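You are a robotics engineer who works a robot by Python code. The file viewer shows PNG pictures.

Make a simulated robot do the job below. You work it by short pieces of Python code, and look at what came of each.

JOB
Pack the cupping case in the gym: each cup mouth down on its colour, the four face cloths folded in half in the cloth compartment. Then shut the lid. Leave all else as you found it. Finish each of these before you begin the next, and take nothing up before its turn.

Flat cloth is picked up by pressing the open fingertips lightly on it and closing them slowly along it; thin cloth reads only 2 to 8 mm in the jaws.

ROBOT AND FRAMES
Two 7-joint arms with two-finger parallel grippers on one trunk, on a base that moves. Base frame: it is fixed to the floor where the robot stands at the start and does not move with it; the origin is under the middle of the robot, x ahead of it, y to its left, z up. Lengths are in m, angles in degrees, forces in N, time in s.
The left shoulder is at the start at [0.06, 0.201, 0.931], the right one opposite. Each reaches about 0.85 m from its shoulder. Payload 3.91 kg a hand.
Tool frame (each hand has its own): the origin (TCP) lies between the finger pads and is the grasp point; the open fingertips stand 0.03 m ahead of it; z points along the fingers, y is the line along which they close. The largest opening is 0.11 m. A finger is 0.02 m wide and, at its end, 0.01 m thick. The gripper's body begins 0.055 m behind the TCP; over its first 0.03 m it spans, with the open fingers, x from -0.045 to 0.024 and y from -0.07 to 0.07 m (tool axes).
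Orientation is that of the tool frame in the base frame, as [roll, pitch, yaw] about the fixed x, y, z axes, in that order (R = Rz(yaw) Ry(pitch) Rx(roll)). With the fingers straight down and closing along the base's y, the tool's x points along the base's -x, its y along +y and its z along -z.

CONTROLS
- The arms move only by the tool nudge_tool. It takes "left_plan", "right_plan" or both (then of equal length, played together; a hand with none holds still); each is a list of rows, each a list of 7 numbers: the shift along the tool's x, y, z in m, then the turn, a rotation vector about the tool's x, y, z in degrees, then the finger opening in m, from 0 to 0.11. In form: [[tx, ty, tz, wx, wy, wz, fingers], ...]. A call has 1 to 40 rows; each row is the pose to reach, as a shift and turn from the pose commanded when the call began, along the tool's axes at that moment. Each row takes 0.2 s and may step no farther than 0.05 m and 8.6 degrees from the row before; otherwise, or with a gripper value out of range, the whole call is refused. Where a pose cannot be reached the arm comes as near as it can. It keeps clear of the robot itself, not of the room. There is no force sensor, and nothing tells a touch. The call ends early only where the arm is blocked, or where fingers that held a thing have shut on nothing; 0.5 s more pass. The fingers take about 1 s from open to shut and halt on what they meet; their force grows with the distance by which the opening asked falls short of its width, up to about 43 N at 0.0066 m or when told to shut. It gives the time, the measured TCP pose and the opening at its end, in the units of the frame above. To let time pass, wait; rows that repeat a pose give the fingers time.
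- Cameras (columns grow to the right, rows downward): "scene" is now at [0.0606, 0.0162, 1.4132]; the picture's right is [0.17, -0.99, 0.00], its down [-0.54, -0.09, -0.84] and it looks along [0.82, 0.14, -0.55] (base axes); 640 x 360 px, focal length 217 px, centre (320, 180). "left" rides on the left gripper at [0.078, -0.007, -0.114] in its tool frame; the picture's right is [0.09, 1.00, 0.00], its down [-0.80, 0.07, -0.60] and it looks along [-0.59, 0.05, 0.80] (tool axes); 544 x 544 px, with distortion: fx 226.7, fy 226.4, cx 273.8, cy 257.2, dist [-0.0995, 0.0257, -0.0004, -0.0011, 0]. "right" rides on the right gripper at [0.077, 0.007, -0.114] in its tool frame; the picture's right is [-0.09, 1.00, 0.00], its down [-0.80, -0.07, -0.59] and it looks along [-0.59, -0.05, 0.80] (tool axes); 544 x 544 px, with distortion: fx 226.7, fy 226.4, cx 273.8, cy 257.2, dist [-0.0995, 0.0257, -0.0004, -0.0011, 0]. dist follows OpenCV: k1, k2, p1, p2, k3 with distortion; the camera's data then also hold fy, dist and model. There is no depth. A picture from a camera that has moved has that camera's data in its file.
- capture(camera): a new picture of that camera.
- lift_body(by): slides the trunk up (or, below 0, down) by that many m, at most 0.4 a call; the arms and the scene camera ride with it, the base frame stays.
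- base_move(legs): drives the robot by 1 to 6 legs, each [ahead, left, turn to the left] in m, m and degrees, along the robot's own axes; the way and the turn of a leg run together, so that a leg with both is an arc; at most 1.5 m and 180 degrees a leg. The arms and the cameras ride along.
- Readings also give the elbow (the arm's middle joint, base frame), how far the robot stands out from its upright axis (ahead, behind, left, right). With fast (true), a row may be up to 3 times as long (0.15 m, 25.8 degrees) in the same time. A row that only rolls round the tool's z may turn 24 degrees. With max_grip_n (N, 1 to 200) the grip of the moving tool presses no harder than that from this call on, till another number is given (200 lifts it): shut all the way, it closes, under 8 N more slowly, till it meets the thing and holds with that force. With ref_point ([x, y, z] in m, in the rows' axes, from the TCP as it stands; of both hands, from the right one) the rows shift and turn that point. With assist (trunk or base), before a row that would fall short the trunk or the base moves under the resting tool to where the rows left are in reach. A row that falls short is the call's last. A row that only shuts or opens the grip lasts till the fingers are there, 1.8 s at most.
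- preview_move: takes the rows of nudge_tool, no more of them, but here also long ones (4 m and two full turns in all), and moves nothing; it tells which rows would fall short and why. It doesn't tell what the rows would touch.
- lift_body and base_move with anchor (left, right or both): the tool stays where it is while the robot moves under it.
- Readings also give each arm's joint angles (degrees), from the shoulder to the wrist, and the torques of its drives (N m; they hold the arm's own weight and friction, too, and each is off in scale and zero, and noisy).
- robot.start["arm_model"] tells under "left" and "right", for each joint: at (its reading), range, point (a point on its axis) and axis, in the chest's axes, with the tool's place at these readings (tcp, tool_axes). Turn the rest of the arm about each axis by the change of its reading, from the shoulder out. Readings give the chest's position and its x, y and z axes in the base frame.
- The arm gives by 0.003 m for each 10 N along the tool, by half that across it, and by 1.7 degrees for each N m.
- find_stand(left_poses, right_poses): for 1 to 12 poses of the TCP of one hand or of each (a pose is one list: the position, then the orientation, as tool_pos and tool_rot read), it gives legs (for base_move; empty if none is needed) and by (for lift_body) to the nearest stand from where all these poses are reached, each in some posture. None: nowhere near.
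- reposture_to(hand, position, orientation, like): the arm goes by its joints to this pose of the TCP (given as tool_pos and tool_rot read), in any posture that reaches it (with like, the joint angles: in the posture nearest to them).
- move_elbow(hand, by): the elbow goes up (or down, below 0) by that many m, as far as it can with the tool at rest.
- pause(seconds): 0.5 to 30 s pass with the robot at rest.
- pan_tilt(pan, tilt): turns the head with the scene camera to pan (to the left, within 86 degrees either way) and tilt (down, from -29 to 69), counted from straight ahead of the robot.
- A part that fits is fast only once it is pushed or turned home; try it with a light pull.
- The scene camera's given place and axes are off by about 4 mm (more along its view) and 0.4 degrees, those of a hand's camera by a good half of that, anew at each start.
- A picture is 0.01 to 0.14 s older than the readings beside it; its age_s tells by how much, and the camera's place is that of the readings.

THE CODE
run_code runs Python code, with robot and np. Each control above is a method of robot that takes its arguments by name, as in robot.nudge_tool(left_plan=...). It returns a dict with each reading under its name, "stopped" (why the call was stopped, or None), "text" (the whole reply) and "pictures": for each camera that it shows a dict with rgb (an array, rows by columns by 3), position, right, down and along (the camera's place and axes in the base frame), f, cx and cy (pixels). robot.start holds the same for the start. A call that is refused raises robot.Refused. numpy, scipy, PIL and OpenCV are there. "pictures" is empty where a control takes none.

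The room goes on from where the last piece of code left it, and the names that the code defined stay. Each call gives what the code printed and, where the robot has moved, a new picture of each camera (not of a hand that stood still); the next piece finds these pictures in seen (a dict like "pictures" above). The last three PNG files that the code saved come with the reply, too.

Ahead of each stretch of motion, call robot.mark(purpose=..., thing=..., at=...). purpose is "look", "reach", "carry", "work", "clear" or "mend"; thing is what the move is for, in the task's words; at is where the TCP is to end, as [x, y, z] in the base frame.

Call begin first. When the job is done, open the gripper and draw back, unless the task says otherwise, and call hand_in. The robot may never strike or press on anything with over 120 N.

Request:
begin()

```text
The code runs in /workdir/runs/start0.
t: 0.0
left_tool_pos: [0.3805, 0.346, 1.1661]
left_tool_rot: [-179.9, -0.1, 180.0]
left_gripper_width: 0.11
left_joint angles: [-1.1, 5.9, 2.1, 60.0, -22.1, 113.6, -5.9]
left_joint torques: [-2.72, -7.99, 1.96, -5.5, -0.03, 0.01, -0.07]
left_elbow: [0.095, 0.316, 1.247]
right_tool_pos: [0.3767, -0.0183, 1.1313]
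right_tool_rot: [179.8, 0.0, -179.8]
right_gripper_width: 0.11
right_joint angles: [-40.1, 22.7, 6.9, 66.1, -16.8, 105.5, 44.0]
right_joint torques: [-2.95, -5.84, 1.29, -5.03, -0.11, -0.08, 0.02]
right_elbow: [0.16, -0.229, 1.253]
trunk travel left (down, up): [-0.375, 0.215]
robot x, y, heading: [0.0025, 0.0034, 0.2]
stands out: [0.43, 0.29, 0.42, 0.31]
chest position: [0.0013, 0.0006, 0.9309]
chest axes: [[1.0, 0.0, -0.0014], [0.0, 1.0, -0.0007], [0.0014, 0.0007, 1.0]]
head pan, tilt: [9.7, 33.2]
at 0 s; pictures: scene, right, left
```

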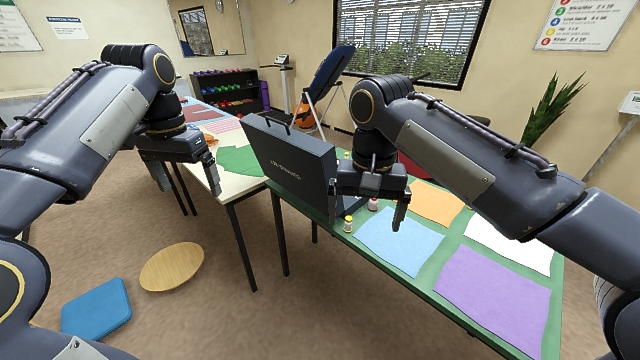

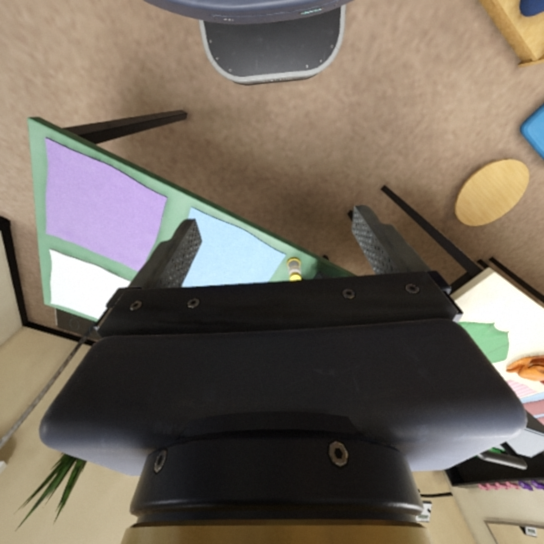

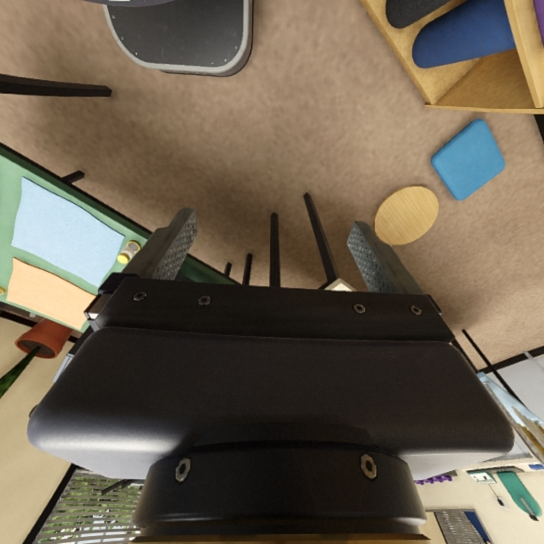

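```python
import cv2, json
from PIL import Image
print(robot.start.keys())
for k,v in robot.start.items():
    if k not in('pictures','text'): print(k, v)
P=robot.start['pictures']
for c in P: print(c,{k:v for k,v in P[c].items() if k!='rgb'})
def save(name,rgb,box=None,s=2):
    im=Image.fromarray(np.asarray(rgb).astype(np.uint8))
    if box: im=im.crop(box)
    im=im.resize((int(im.width*s),int(im.height*s)),Image.LANCZOS); im.save(name)
save('a.png',P['scene']['rgb'],None,2.5)
save('b.png',P['scene']['rgb'],(220,90,580,360),4)
```

```text
dict_keys(['stopped', 'text', 't', 'left_tool_pos', 'left_tool_rot', 'left_gripper_width', 'left_joint angles', 'left_joint torques', 'left_elbow', 'right_tool_pos', 'right_tool_rot', 'right_gripper_width', 'right_joint angles', 'right_joint torques', 'right_elbow', 'trunk travel left (down, up)', 'robot x, y, heading', 'stands out', 'chest position', 'chest axes', 'head pan, tilt', 'pictures', 'arm_model'])
stopped None
t 0.0
left_tool_pos [0.3805, 0.346, 1.1661]
left_tool_rot [-179.9, -0.1, 180.0]
left_gripper_width 0.11
left_joint angles [-1.1, 5.9, 2.1, 60.0, -22.1, 113.6, -5.9]
left_joint torques [-2.72, -7.99, 1.96, -5.5, -0.03, 0.01, -0.07]
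left_elbow [0.095, 0.316, 1.247]
right_tool_pos [0.3767, -0.0183, 1.1313]
right_tool_rot [179.8, 0.0, -179.8]
right_gripper_width 0.11
right_joint angles [-40.1, 22.7, 6.9, 66.1, -16.8, 105.5, 44.0]
right_joint torques [-2.95, -5.84, 1.29, -5.03, -0.11, -0.08, 0.02]
right_elbow [0.16, -0.229, 1.253]
trunk travel left (down, up) [-0.375, 0.215]
robot x, y, heading [0.0025, 0.0034, 0.2]
stands out [0.43, 0.29, 0.42, 0.31]
chest position [0.0013, 0.0006, 0.9309]
chest axes [[1.0, 0.0, -0.0014], [0.0, 1.0, -0.0007], [0.0014, 0.0007, 1.0]]
head pan, tilt [9.7, 33.2]
arm_model {'left': {'at': [-1.06, 5.86, 2.14, 60.04, -22.14, 113.6, -5.86], 'range': [[-129.0, 129.0], [-84.0, 118.0], [-147.0, 147.0], [2.0, 152.0], [-164.0, 164.0], [-115.0, 115.0], [-172.0, 172.0]], 'point': [[0.0589, 0.1457, -0.1508], [0.0587, 0.2008, 0.0004], [0.069, 0.2351, 0.0953], [0.0928, 0.3152, 0.3166], [0.1838, 0.3246, 0.3568], [0.377, 0.3444, 0.442], [0.3771, 0.3444, 0.372]], 'axis': [[-0.0013, 0.3423, 0.9396], [0.019, 0.9394, -0.3422], [-0.1008, -0.3387, -0.9355], [0.056, 0.9368, -0.3452], [-0.911, -0.0936, -0.4018], [-0.1021, 0.9948, -0.0002], [-0.0016, 0.0, 1.0]], 'slides': [False, False, False, False, False, False, False], 'tcp': [0.3774, 0.3444, 0.237], 'tool_axes': [[-1.0, -0.0001, -0.0016], [-0.0001, 1.0, 0.0], [0.0016, 0.0, -1.0]]}, 'right': {'at': [-40.1, 22.71, 6.86, 66.11, -16.77, 105.48, 44.05], 'range': [[-129.0, 129.0], [-84.0, 118.0], [-147.0, 147.0], [2.0, 152.0], [-164.0, 164.0], [-115.0, 115.0], [-172.0, 172.0]], 'point': [[0.0589, -0.1468, -0.151], [0.0587, -0.202, 0.0002], [0.0885, -0.2105, 0.0967], [0.1581, -0.2302, 0.322], [0.2269, -0.1632, 0.3491], [0.3732, -0.0207, 0.4067], [0.3733, -0.0204, 0.3367]], 'axis': [[0.0013, 0.3435, -0.9391], [-0.6446, 0.7183, 0.2619], [0.294, -0.0834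, 0.9522], [-0.7243, 0.6306, 0.2788], [0.6893, 0.6717, 0.2713], [-0.6982, 0.7159, 0.0012], [0.0024, 0.004, -1.0]], 'slides': [False, False, False, False, False, False, False], 'tcp': [0.3736, -0.0198, 0.2017], 'tool_axes': [[-1.0, -0.0041, -0.0024], [-0.0041, 1.0, 0.004], [0.0024, 0.004, -1.0]]}}
scene {'position': array([0.0606, 0.0162, 1.4132]), 'right': array([ 1.693e-01, -9.856e-01,  4.000e-04]), 'down': array([-0.5413, -0.0934, -0.8356]), 'along': array([ 0.8236,  0.1413, -0.5493]), 'f': 216.7, 'cx': 320.0, 'cy': 180.0, 'age_s': 0.099}
right {'position': array([ 0.2989, -0.0112,  1.2455]), 'right': array([0.083 , 0.9966, 0.0031]), 'down': array([ 0.801 , -0.0686,  0.5948]), 'along': array([ 0.5929, -0.047 , -0.8039]), 'f': 226.7, 'cx': 273.8, 'cy': 257.2, 'fy': 226.4, 'dist': array([-0.0995,  0.0257, -0.0004, -0.0011,  0.    ]), 'model': 'radial', 'age_s': 0.113}
left {'position': array([0.3027, 0.3394, 1.2794]), 'right': array([-8.88e-02,  9.96e-01, -7.00e-04]), 'down': array([0.8011, 0.0718, 0.5943]), 'along': array([ 0.592 ,  0.0522, -0.8043]), 'f': 226.7, 'cx': 273.8, 'cy': 257.2, 'fy': 226.4, 'dist': array([-0.0995,  0.0257, -0.0004, -0.0011,  0.    ]), 'model': 'radial', 'age_s': 0.102}
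at 0 s; pictures: a.png, b.png
```

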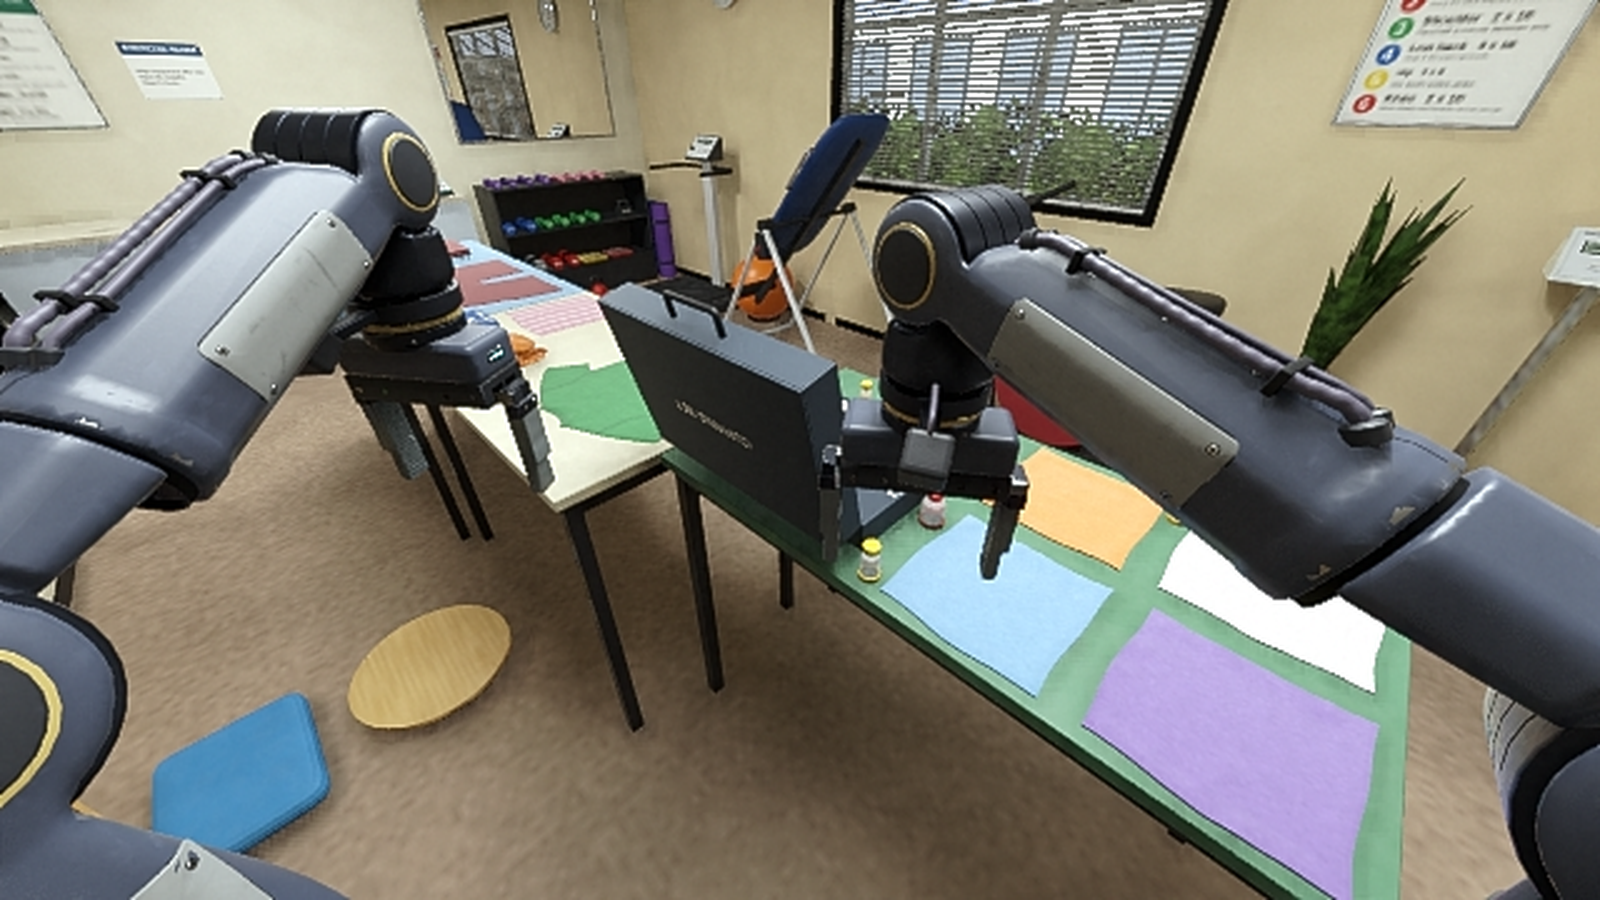

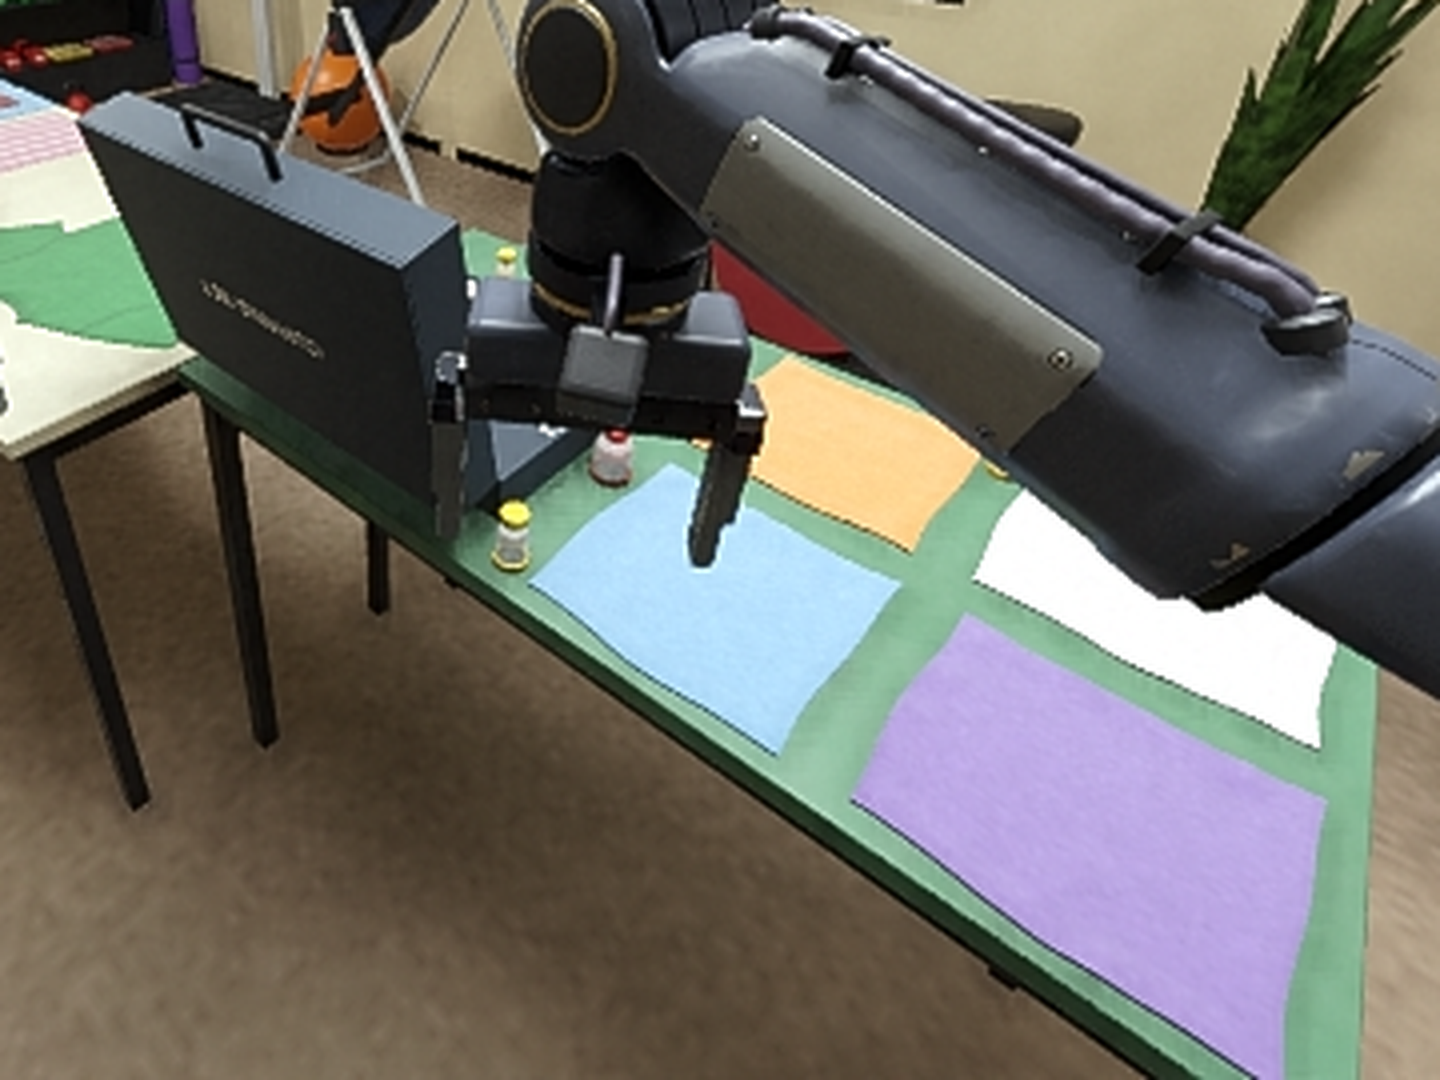

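```python
from scipy.spatial.transform import Rotation as Rot
def ray(p,u,v):
    fx=p['f']; fy=p.get('fy',fx)
    if 'dist' in p and p['dist'] is not None:
        K=np.array([[fx,0,p['cx']],[0,fy,p['cy']],[0,0,1.]])
        xy=cv2.undistortPointsIter(np.array([[[u,v]]],float),K,np.array(p['dist'],float),None,None,(3,100,1e-9))[0,0]
    else: xy=((u-p['cx'])/fx,(v-p['cy'])/fy)
    d=np.array(p['along'])+xy[0]*np.array(p['right'])+xy[1]*np.array(p['down'])
    return np.array(p['position'],float),d/np.linalg.norm(d)
def hit(p,u,v,z):
    o,d=ray(p,u,v); return o+d*(z-o[2])/d[2]
def proj(p,X):
    X=np.atleast_2d(np.array(X,float))-np.array(p['position'])
    z=X@np.array(p['along']); x=X@np.array(p['right'])/z; y=X@np.array(p['down'])/z
    if 'dist' in p and p['dist'] is not None:
        k1,k2,p1,p2,k3=p['dist']; r2=x*x+y*y; g=1+k1*r2+k2*r2**2+k3*r2**3
        x,y=x*g+2*p1*x*y+p2*(r2+2*x*x), y*g+p1*(r2+2*y*y)+2*p2*x*y
    return np.stack([p['cx']+p['f']*x,p['cy']+p.get('fy',p['f'])*y],-1)
def tri(*obs):
    A=np.zeros((3,3));b=np.zeros(3);rs=[]
    for p,u,v in obs:
        o,d=ray(p,u,v);M=np.eye(3)-np.outer(d,d);A+=M;b+=M@o;rs.append((o,M))
    X=np.linalg.solve(A,b)
    return X,[round(float(np.linalg.norm(M@(X-o))),4) for o,M in rs]
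np.set_printoptions(precision=4,suppress=True)
S0,R0,L0=P['scene'],P['right'],P['left']
print(tri((S0,433,290),(R0,167,197)))
print(tri((S0,414.5,278.5),(R0,191,207),(L0,22,177)))
print(tri((S0,352.5,236),(R0,286,254),(L0,126,238)))
print(tri((S0,550,277),(R0,50,250)))
robot.mark(purpose="look",thing="the table and the floor round it",at=robot.start['right_tool_pos'])
r=robot.pan_tilt(pan=-55,tilt=35)
S1=robot.capture(camera='scene')['pictures']['scene']
save('a.png',S1['rgb'],None,2.5)
```

```text
(array([ 0.4455, -0.2362,  0.8233]), [0.0021, 0.0021])
(array([ 0.4764, -0.1953,  0.816 ]), [0.0026, 0.0028, 0.0011])
(array([ 0.6207, -0.0075,  0.8066]), [0.0016, 0.0041, 0.0027])
(array([ 0.55  , -0.5933,  0.8151]), [0.0033, 0.0033])
at 2 s; pictures: scene, a.png
```

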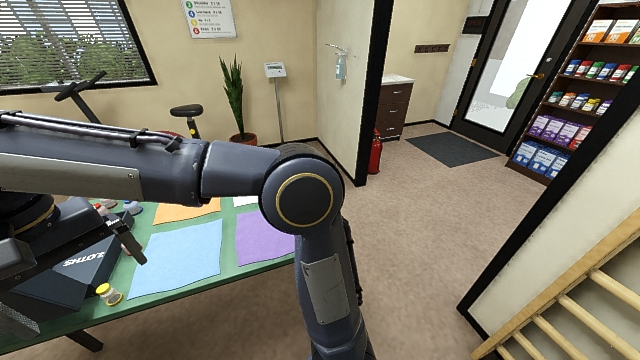

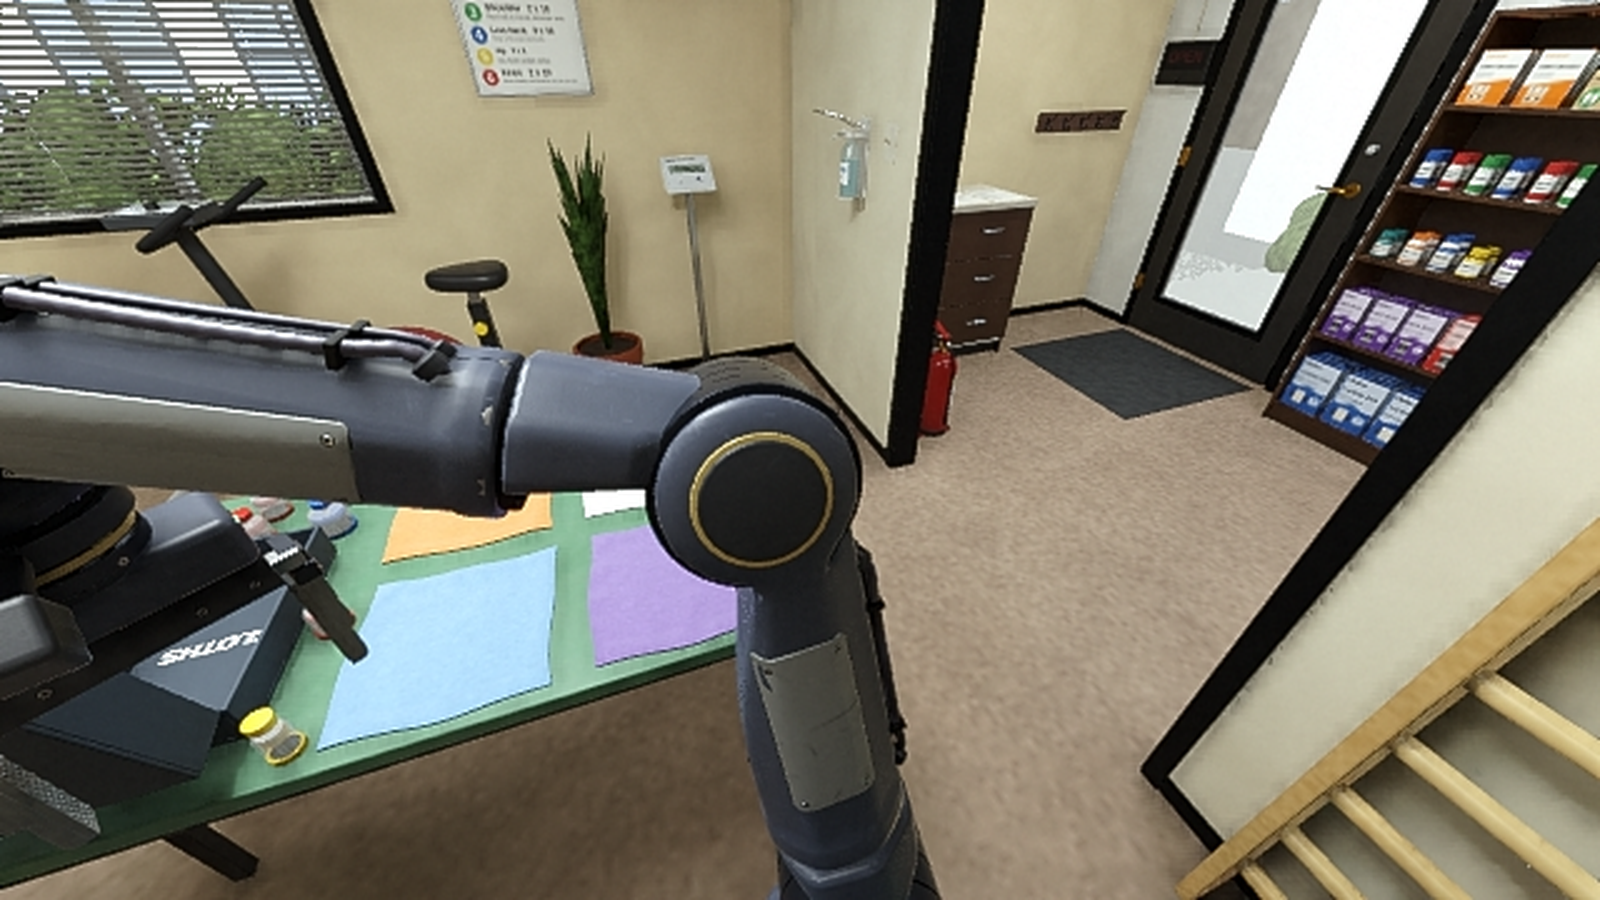

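```python
zt=0.812
def H(p,pts,z,s=1,off=(0,0)):
    for n,(u,v) in pts.items(): print(n,hit(p,u/s+off[0],v/s+off[1],z).round(3))
print('S1 floor')
H(S1,dict(wallend_far=(888,466),wallend_far2=(914,463),corner=(793,345),wallend_near=(1143,770),wallnear2=(1165,795),wn3=(1230,865),ladder=(1180,890),exting=(935,435),pot=(608,390),scale=(707,365),base_l=(650,367)),0,2.5)
print('S0 table')
H(S0,dict(tl=(663,455),fr=(1410,640),edge=(1280,899),edge2=(1403,899),far=(845,370),t2=(558,510),t2b=(668,447)),zt,2.5)
H(S0,dict(leg1=(717,688),leg2=(636,728),leg3=(787,606),ball=(765,320),inv=(810,345)),0,2.5)
print('R0 table')
H(R0,dict(c=(28,118),c2=(44,303),e=(350,272)),zt)
H(R0,dict(leg=(186,115),leg2=(384,188)),0)
H(S1,dict(e1=(0,890),e2=(736,645)),zt,2.5)
```

```text
S1 floor
wallend_far [ 0.793 -1.837  0.   ]
wallend_far2 [ 0.71  -1.922  0.   ]
corner [ 1.867 -2.624  0.   ]
wallend_near [-0.303 -1.081  0.   ]
wallnear2 [-0.354 -1.048 -0.   ]
wn3 [-0.486 -0.972  0.   ]
ladder [-0.402 -0.86   0.   ]
exting [ 0.726 -2.183  0.   ]
pot [ 2.339 -1.579 -0.   ]
scale [ 2.113 -2.107  0.   ]
base_l [ 2.364 -1.898  0.   ]
S0 table
tl [0.898 0.437 0.812]
fr [ 0.649 -0.699  0.812]
edge [ 0.315 -0.376  0.812]
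edge2 [ 0.333 -0.484  0.812]
far [1.356 0.12  0.812]
t2 [0.705 0.551 0.812]
t2b [0.927 0.438 0.812]
leg1 [0.924 0.404 0.   ]
leg2 [0.775 0.582 0.   ]
leg3 [1.248 0.263 0.   ]
ball [3.879 0.937 0.   ]
inv [3.46  0.531 0.   ]
R0 table
c [ 0.282 -0.437  0.812]
c2 [ 0.734 -0.756  0.812]
e [0.682 0.152 0.812]
leg [ 0.33  -0.434  0.   ]
leg2 [0.779 0.587 0.   ]
e1 [0.702 0.198 0.812]
e2 [ 0.331 -0.37   0.812]
at 2 s; pictures: none, as the robot has not moved
```

```python
save('a.png',R0['rgb'],(150,0,400,130),5)
save('b.png',L0['rgb'],(50,0,300,130),5)
for z in (0.0,0.1,0.2,0.3):
    print(z,[hit(R0,u,v,z).round(3)[:2] for u,v in [(201,22),(215,68),(240,83),(300,79),(332,60),(345,10)]])
    print(z,[hit(L0,u,v,z).round(3)[:2] for u,v in [(105,8),(125,50),(160,70),(225,75),(248,58),(252,5)]])
```

```text
0.0 [array([ 0.007, -0.278]), array([ 0.162, -0.255]), array([ 0.229, -0.154]), array([0.236, 0.116]), array([0.175, 0.258]), array([0.019, 0.302])]
0.0 [array([ 0.046, -0.374]), array([ 0.167, -0.333]), array([ 0.229, -0.189]), array([0.23 , 0.109]), array([0.159, 0.212]), array([-0.014,  0.223])]
0.1 [array([ 0.03 , -0.257]), array([ 0.173, -0.235]), array([ 0.235, -0.142]), array([0.241, 0.106]), array([0.185, 0.236]), array([0.041, 0.277])]
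0.1 [array([ 0.066, -0.318]), array([ 0.177, -0.28 ]), array([ 0.235, -0.148]), array([0.236, 0.127]), array([0.17 , 0.222]), array([0.011, 0.232])]
0.2 [array([ 0.054, -0.236]), array([ 0.184, -0.216]), array([ 0.24 , -0.131]), array([0.246, 0.096]), array([0.195, 0.215]), array([0.064, 0.252])]
0.2 [array([ 0.086, -0.262]), array([ 0.188, -0.228]), array([ 0.241, -0.107]), array([0.242, 0.145]), array([0.182, 0.232]), array([0.035, 0.241])]
0.3 [array([ 0.077, -0.214]), array([ 0.195, -0.196]), array([ 0.246, -0.12 ]), array([0.251, 0.086]), array([0.205, 0.193]), array([0.086, 0.227])]
0.3 [array([ 0.106, -0.206]), array([ 0.199, -0.175]), array([ 0.247, -0.065]), array([0.247, 0.163]), array([0.193, 0.242]), array([0.06, 0.25])]
at 2 s; pictures: a.png, b.png
```

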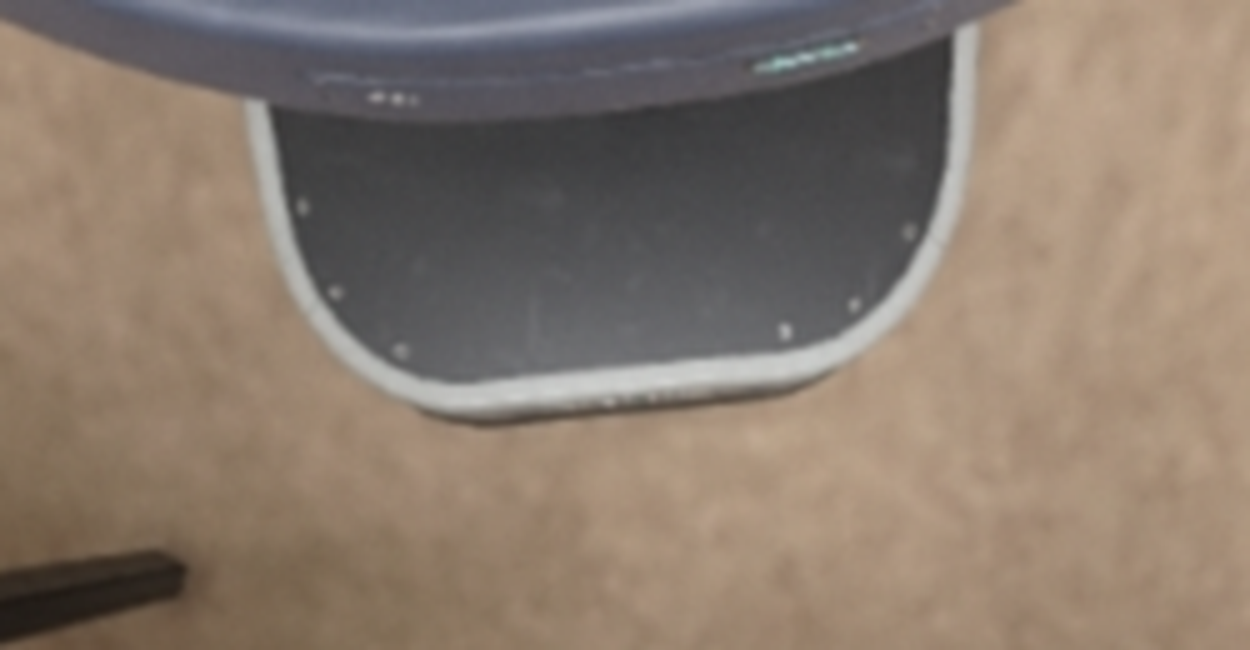

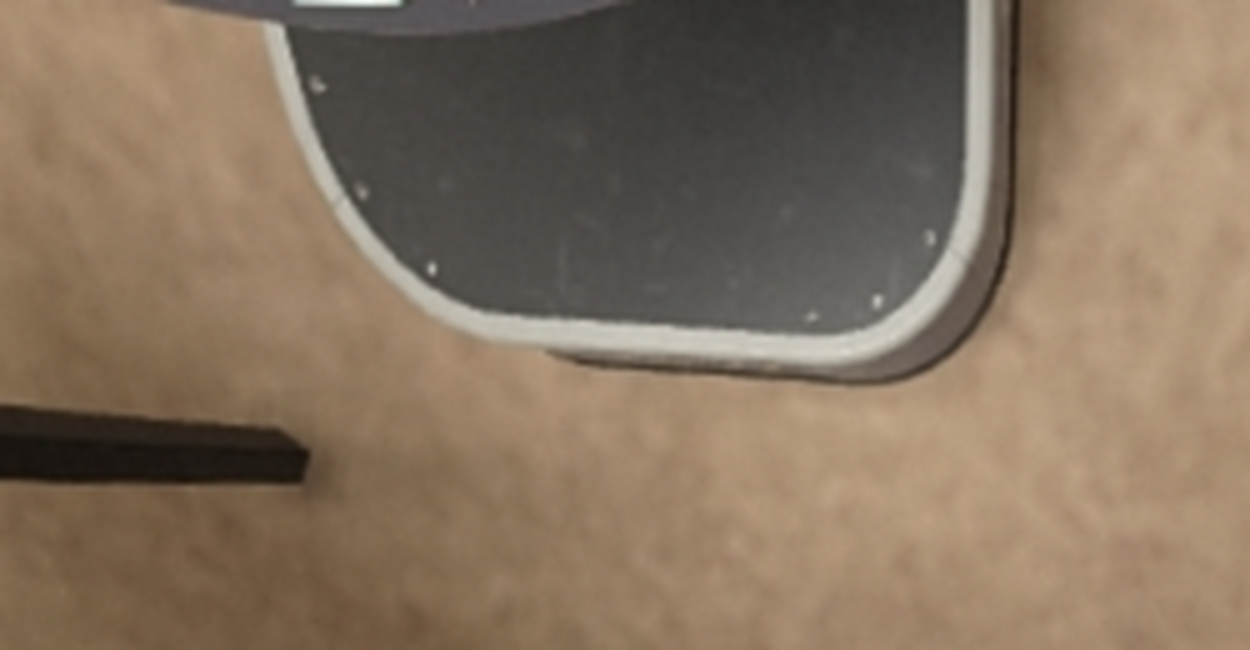

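```python
C0=np.array([0.282,-0.437]); TA=np.radians(54.8)
ea=np.array([np.cos(TA),np.sin(TA)]); eb=np.array([np.sin(TA),-np.cos(TA)])
def Tw(a,b): return C0+a*ea+b*eb
def toT(X): 
    X=np.array(X); d=X[:2]-C0; return np.array([d@ea,d@eb]+list(X[2:]))
def legs_to(cur,wps):
    legs=[]; x,y,h=cur
    for (X,Y,Hh) in wps:
        th=np.radians(Hh-h); c,s=np.cos(np.radians(h)),np.sin(np.radians(h))
        d=np.array([c*(X-x)+s*(Y-y),-s*(X-x)+c*(Y-y)])
        if abs(th)>1e-4:
            V=np.array([[np.sin(th),-(1-np.cos(th))],[1-np.cos(th),np.sin(th)]])/th
            d=np.linalg.solve(V,d)
        legs.append([float(d[0]),float(d[1]),float(Hh-h)]); x,y,h=X,Y,Hh
    return legs
ST=dict(robot.start)
def upd(r,show=True):
    for k,v in r.items():
        if k not in('pictures','text'): ST[k]=v
    if r.get('stopped'): print('STOPPED',r['stopped'])
    return r
upd(r)
wps=[(*Tw(-0.18,-0.42),12)]
lg=legs_to(ST['robot x, y, heading'],wps); print(wps,lg)
robot.mark(purpose="reach",thing="the front of the cupping case",at=[*(Tw(-0.18,-0.42)+[0.37,0.06]),1.13])
r=upd(robot.base_move(legs=lg)); print(r['text'])
```

```text
[(np.float64(-0.16495867421131677), np.float64(-0.3419845089090099), 12)] [[-0.20357205784194127, -0.3262102842012669, 11.8]]
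t: 4.3
left_tool_pos: [0.1325, 0.0716, 1.1659]
left_tool_rot: [-179.9, -0.1, -167.7]
left_gripper_width: 0.11
left_joint angles: [-1.0, 6.0, 2.1, 59.9, -22.1, 113.7, -5.9]
left_joint torques: [-2.53, -7.61, 1.91, -5.83, 0.03, 0.1, -0.11]
left_elbow: [-0.14, -0.019, 1.247]
right_tool_pos: [0.2064, -0.2855, 1.1309]
right_tool_rot: [179.9, -0.1, -167.5]
right_gripper_width: 0.11
right_joint angles: [-40.0, 22.8, 6.8, 66.0, -16.8, 105.5, 44.0]
right_joint torques: [-2.86, -5.91, 1.28, -5.17, -0.14, 0.07, -0.02]
right_elbow: [0.039, -0.538, 1.253]
trunk travel left (down, up): [-0.375, 0.215]
robot x, y, heading: [-0.1691, -0.351, 12.2]
stands out: [0.43, 0.29, 0.42, 0.31]
chest position: [-0.1651, -0.3468, 0.9309]
chest axes: [[0.9772, 0.2124, -0.0015], [-0.2124, 0.9772, -0.0009], [0.0013, 0.0012, 1.0]]
head pan, tilt: [-54.9, 35.1]
at 4 s; pictures: scene, right, left
```

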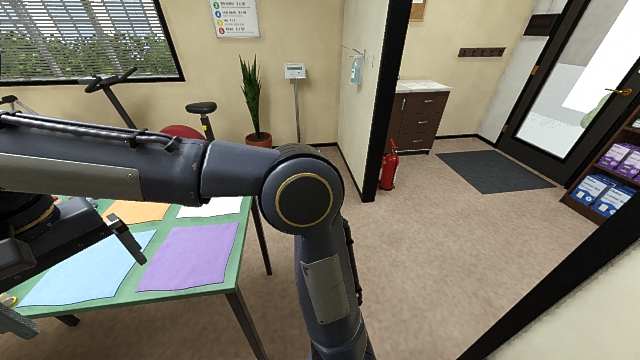

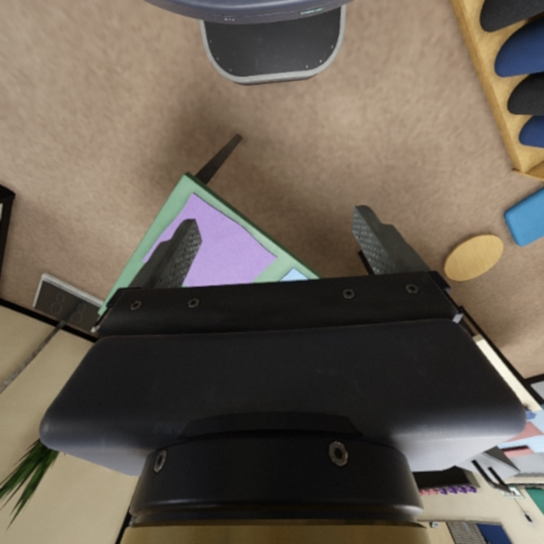

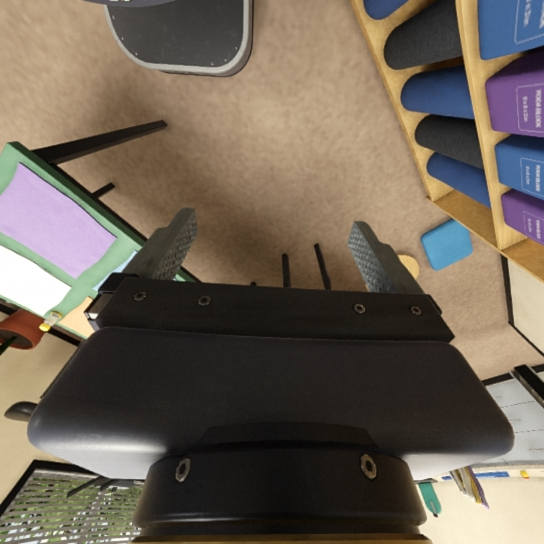

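```python
S2=seen['scene']
print('saddle',toT(tri((S1,186,110),(S2,201,107))[0]))
print('handle',toT(tri((S1,104,73),(S2,135,70))[0]))
print('handle2',toT(tri((S1,57,98),(S2,88,90))[0]))
print('tablecorner',toT(hit(S2,236,285,zt)),toT(hit(S2,251,197,zt)),toT(hit(seen['right'],187,172,zt)),toT(hit(seen['left'],8,142,zt)))
print('wall',toT(hit(S2,362,203,0)),toT(hit(S2,271,275,0)))
print('sanit',toT(tri((S1,326,45),(S2,342,46))[0]))
save('a.png',S2['rgb'],(0,60,330,340),4)
```

```text
saddle [0.6282 1.8504 0.7961]
handle [1.155  2.017  1.0999]
handle2 [1.3249 1.6307 1.0146]
tablecorner [-0.0244  0.011   0.812 ] [-0.0163  0.4064  0.812 ] [-0.0121 -0.0087  0.812 ] [-0.0088 -0.0051  0.812 ]
wall [-0.8385  1.1978  0.    ] [0.0083 0.5425 0.    ]
sanit [-0.6668  1.6971  1.2862]
at 4 s; pictures: a.png
```

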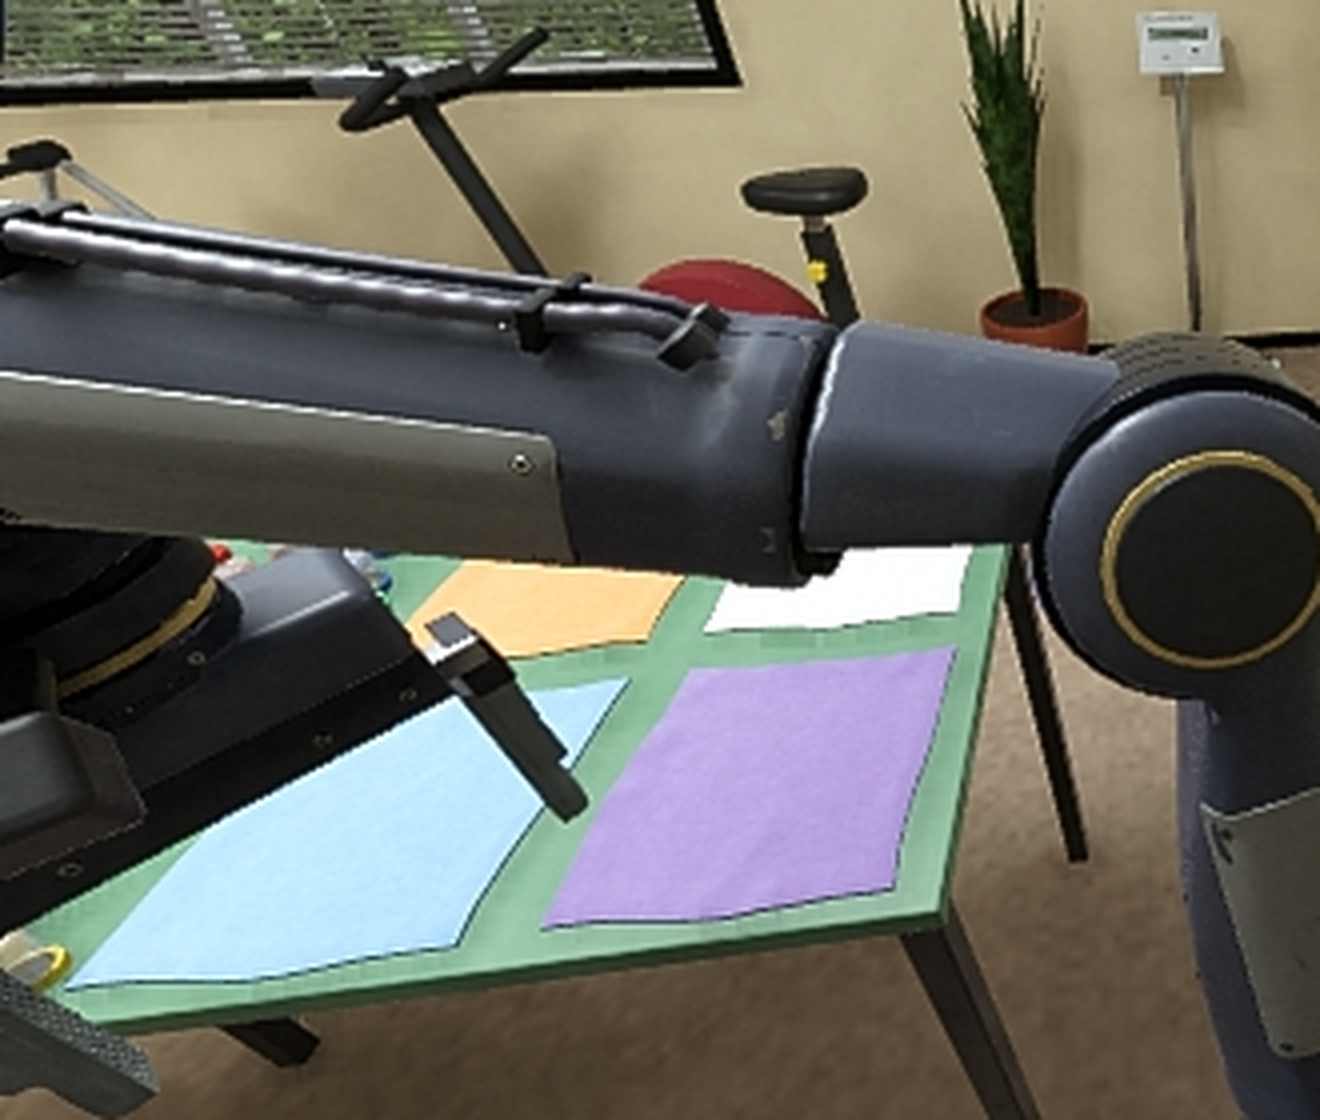

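```python
wps=[(*Tw(-0.42,-0.05),45),(*Tw(-0.43,0.65),70),(*Tw(-0.15,1.03),105)]
lg=legs_to(ST['robot x, y, heading'],wps); print(lg)
robot.mark(purpose="reach",thing="the front of the cupping case",at=[*(Tw(-0.15,1.03)+[-0.08,0.37]),1.13])
r=upd(robot.base_move(legs=lg)); print(r['text'])
robot.mark(purpose="look",thing="the cupping case and the floor before it",at=ST['right_tool_pos'])
upd(robot.pan_tilt(pan=0,tilt=40))
S3=robot.capture(camera='scene')['pictures']['scene']
save('a.png',S3['rgb'],None,2.5)
```

```text
[[-0.044640257245832385, -0.437969994515452, 32.8], [-0.04330613414833505, -0.7043258035988581, 25.0], [0.030808483645940906, -0.47844572580181494, 35.0]]
t: 13.0
left_tool_pos: [0.6052, -0.8765, 1.166]
left_tool_rot: [-179.9, -0.1, -75.7]
left_gripper_width: 0.11
left_joint angles: [-1.0, 5.9, 2.1, 60.0, -22.1, 113.7, -5.9]
left_joint torques: [-2.52, -8.21, 1.94, -5.67, 0.06, 0.08, -0.11]
left_elbow: [0.706, -1.146, 1.247]
right_tool_pos: [0.9594, -0.7897, 1.1311]
right_tool_rot: [179.9, -0.1, -75.4]
right_gripper_width: 0.11
right_joint angles: [-40.1, 22.7, 6.9, 66.1, -16.8, 105.5, 44.0]
right_joint torques: [-3.1, -5.77, 1.15, -4.89, -0.17, 0.05, 0.02]
right_elbow: [1.218, -0.948, 1.253]
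trunk travel left (down, up): [-0.375, 0.215]
robot x, y, heading: [1.032, -1.1584, 104.1]
stands out: [0.43, 0.29, 0.42, 0.31]
chest position: [1.034, -1.1584, 0.9309]
chest axes: [[-0.2475, 0.9689, -0.0014], [-0.9689, -0.2475, -0.0011], [-0.0014, 0.001, 1.0]]
head pan, tilt: [-54.9, 35.1]
at 15 s; pictures: scene, right, left, a.png
```

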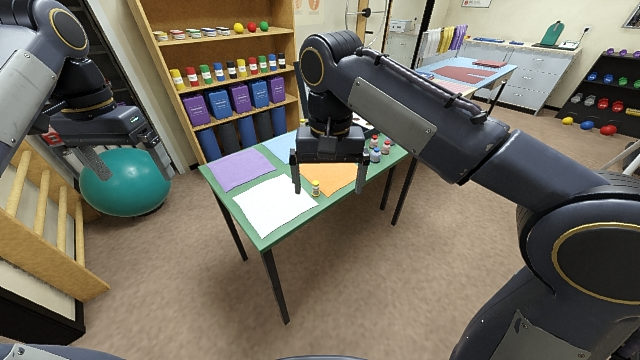

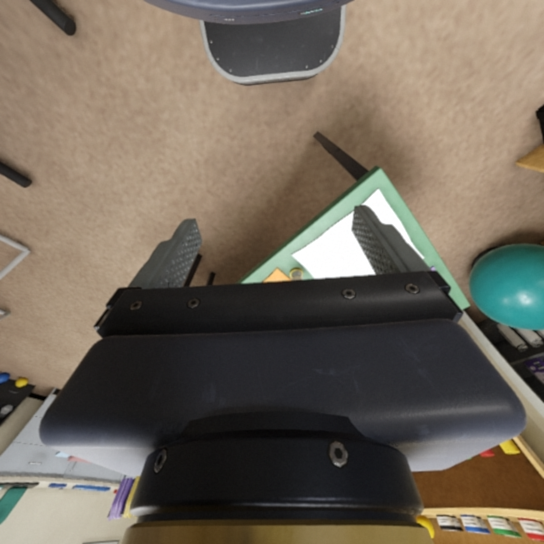

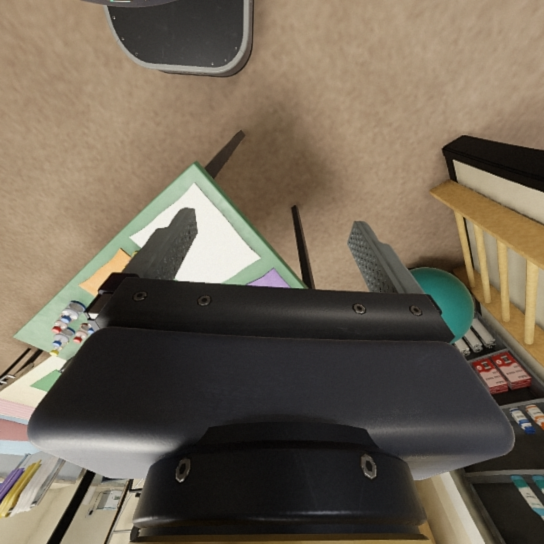

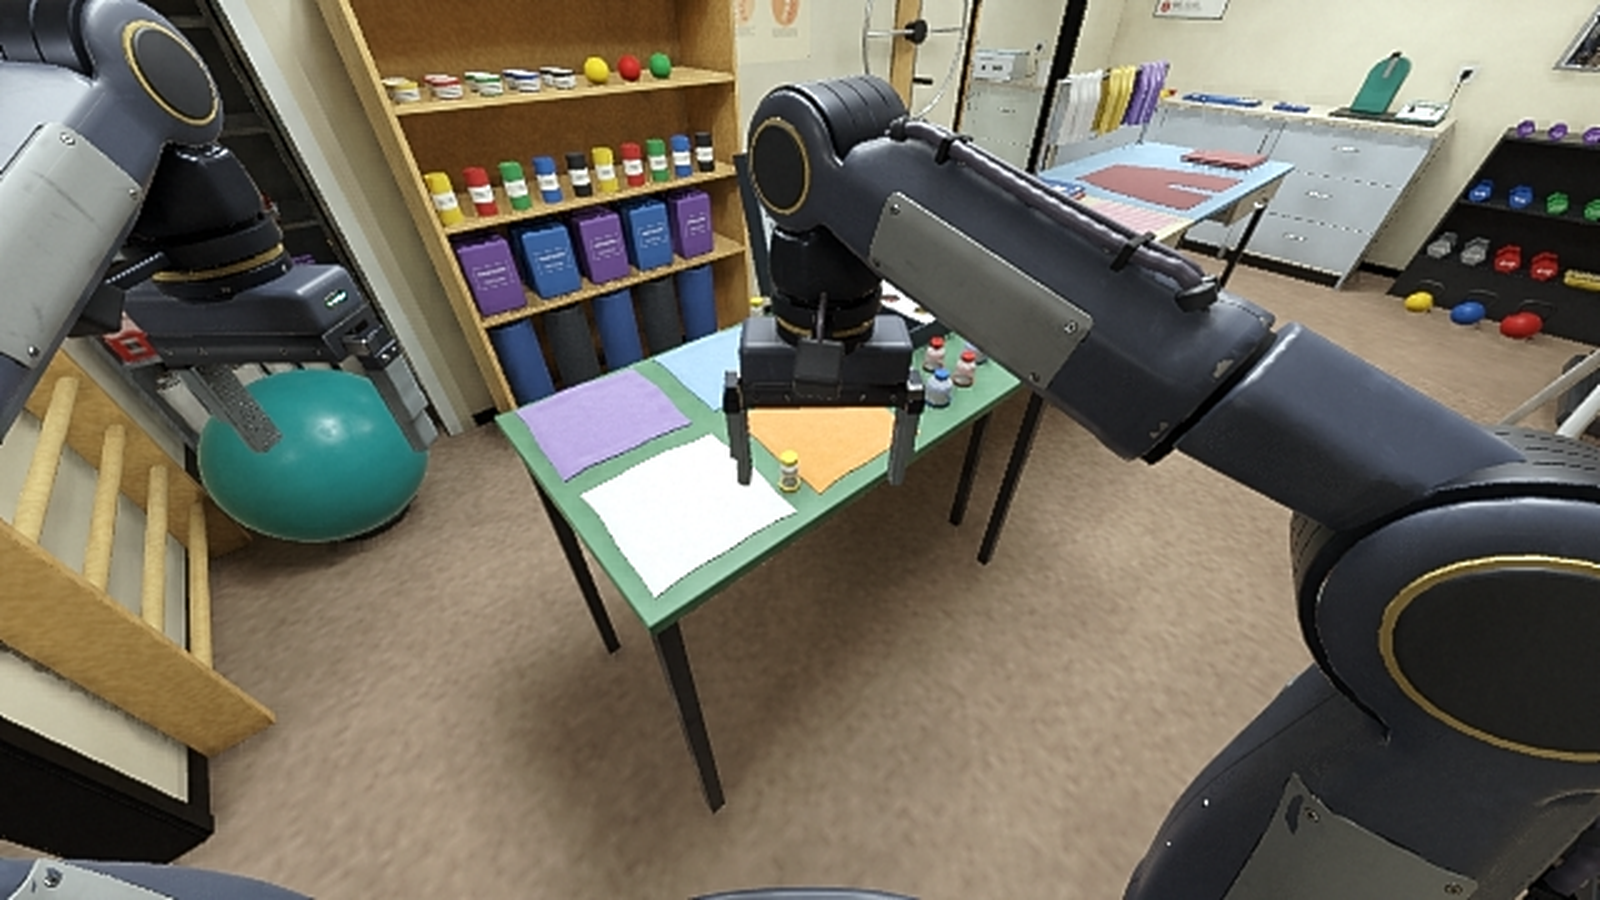

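```python
R3,L3=seen['right'],seen['left']
print('bike feet',toT(hit(R3,70,28,0.02)),toT(hit(R3,28,183,0.02)),toT(hit(R3,30,250,0.02)))
X,e=tri((S3,262,251),(R3,379,167),(L3,196,163)); print('corner',toT(X),e)
print('far corner',toT(hit(L3,14,337,zt)))
print('white c',toT(tri((S3,262,238.5),(L3,194.5,183))[0]), toT(tri((S3,318.5,204.5),(R3,292,254),(L3,129,237))[0]))
for n,(u,v) in dict(b=(938,400),r=(964,382),r2=(933,368),y=(790,488)).items(): print(n,toT(hit(S3,u/2.5,v/2.5,zt)))
save('a.png',L3['rgb'],(0,230,160,400),6)
```

```text
bike feet [0.448  1.5736 0.02  ] [1.3132 1.5677 0.02  ] [1.8696 1.4565 0.02  ]
corner [-0.0164  0.5828  0.7937] [0.0047, 0.003, 0.0023]
far corner [1.0556 0.574  0.812 ]
white c [0.0065 0.5545 0.813 ] [0.2382 0.5611 0.8149]
b [0.635  0.5104 0.812 ]
r [0.7246 0.5043 0.812 ]
r2 [0.7196 0.4304 0.812 ]
y [0.2664 0.5125 0.812 ]
at 15 s; pictures: a.png
```

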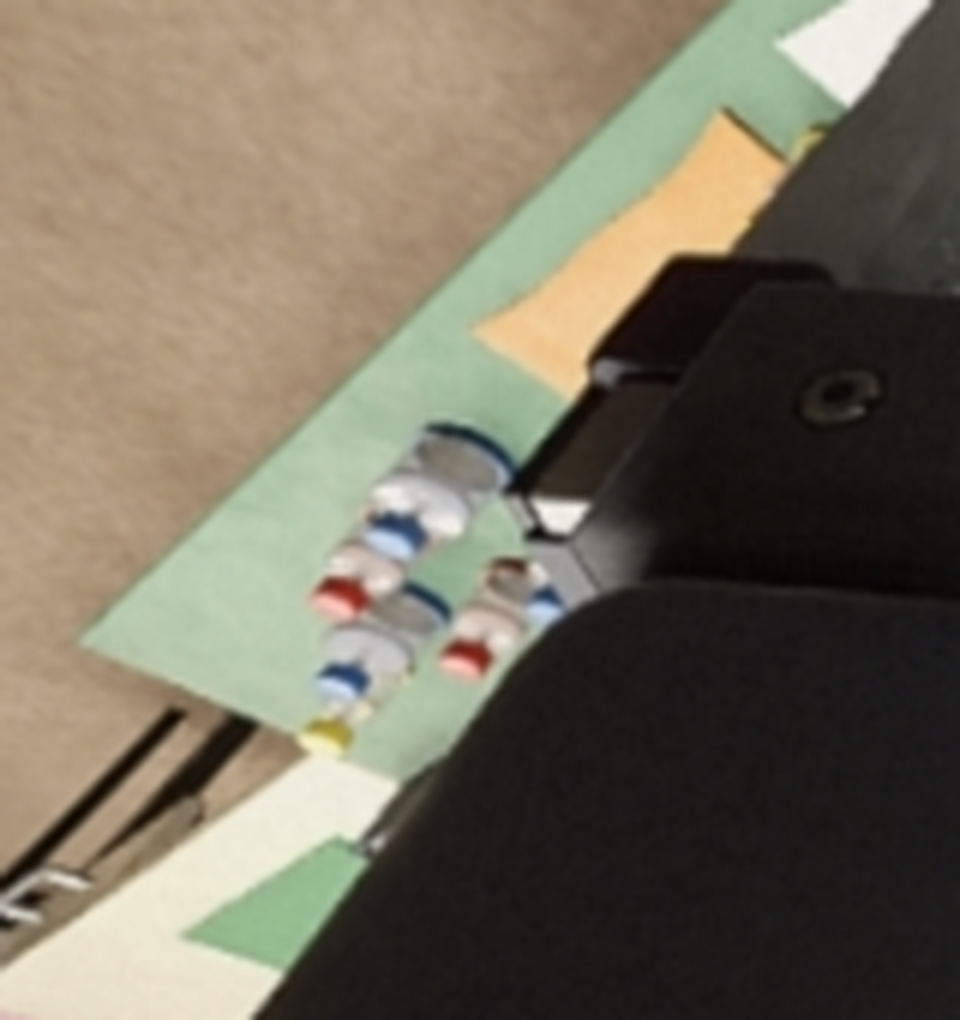

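```python
WH=144.8; WO=np.array([*Tw(0.70,0.86),0.0]); RW=Rot.from_euler('z',WH,degrees=True).as_matrix()
def toW(X): return (np.array(X,float)-WO)@RW
def toB(X): return RW@np.array(X,float)+WO
def picW(p):
    q=dict(p); q['position']=toW(p['position'])
    for k in('right','down','along'): q[k]=np.array(p[k])@RW
    return q
def cap(c): return picW(robot.capture(camera=c)['pictures'][c])
def pose(h):
    return toW(ST[h+'_tool_pos']), RW.T@Rot.from_euler('xyz',ST[h+'_tool_rot'],degrees=True).as_matrix()
def mark(p,t,at): robot.mark(purpose=p,thing=t,at=[round(float(v),3) for v in toB(at)])
wps=[(*Tw(0.35,0.98),135),(*Tw(0.70,0.86),WH)]
lg=legs_to(ST['robot x, y, heading'],wps); print(lg)
mark("reach","the cups before the cupping case",[0.377,-0.02,1.13])
r=upd(robot.base_move(legs=lg)); print(r['text'])
S4=cap('scene'); R4=cap('right'); L4=cap('left')
save('a.png',S4['rgb'],None,2.5)
print(pose('right'),pose('left'))
```

```text
[[0.2635552957635961, -0.44351323252858343, 30.900000000000006], [0.14963969935534407, -0.33888376349222776, 9.800000000000011]]
t: 19.7
left_tool_pos: [0.8823, -0.4274, 1.1664]
left_tool_rot: [-179.9, -0.1, -35.7]
left_gripper_width: 0.11
left_joint angles: [-1.1, 5.8, 2.1, 60.0, -22.1, 113.7, -5.9]
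left_joint torques: [-2.39, -7.33, 1.94, -5.78, 0.06, -0.02, -0.12]
left_elbow: [1.132, -0.569, 1.247]
right_tool_pos: [1.0979, -0.1334, 1.1314]
right_tool_rot: [179.9, -0.1, -35.4]
right_gripper_width: 0.11
right_joint angles: [-40.1, 22.7, 6.9, 66.1, -16.7, 105.5, 44.0]
right_joint torques: [-2.6, -5.4, 1.14, -5.08, -0.21, 0.01, -0.05]
right_elbow: [1.397, -0.088, 1.253]
trunk travel left (down, up): [-0.375, 0.215]
robot x, y, heading: [1.3951, -0.3655, 144.5]
stands out: [0.43, 0.29, 0.42, 0.31]
chest position: [1.3915, -0.3676, 0.9309]
chest axes: [[-0.8122, 0.5833, -0.0012], [-0.5833, -0.8122, -0.0011], [-0.0016, -0.0002, 1.0]]
head pan, tilt: [0.0, 39.9]
(array([ 0.3683, -0.0184,  1.1314]), array([[-1.    ,  0.0035, -0.0017],
       [ 0.0035,  1.    ,  0.0018],
       [ 0.0017,  0.0017, -1.    ]])) (array([0.375 , 0.3461, 1.1664]), array([[-1.    ,  0.0087, -0.0018],
       [ 0.0087,  1.    , -0.0017],
       [ 0.0017, -0.0017, -1.    ]]))
at 20 s; pictures: scene, right, left, a.png
```

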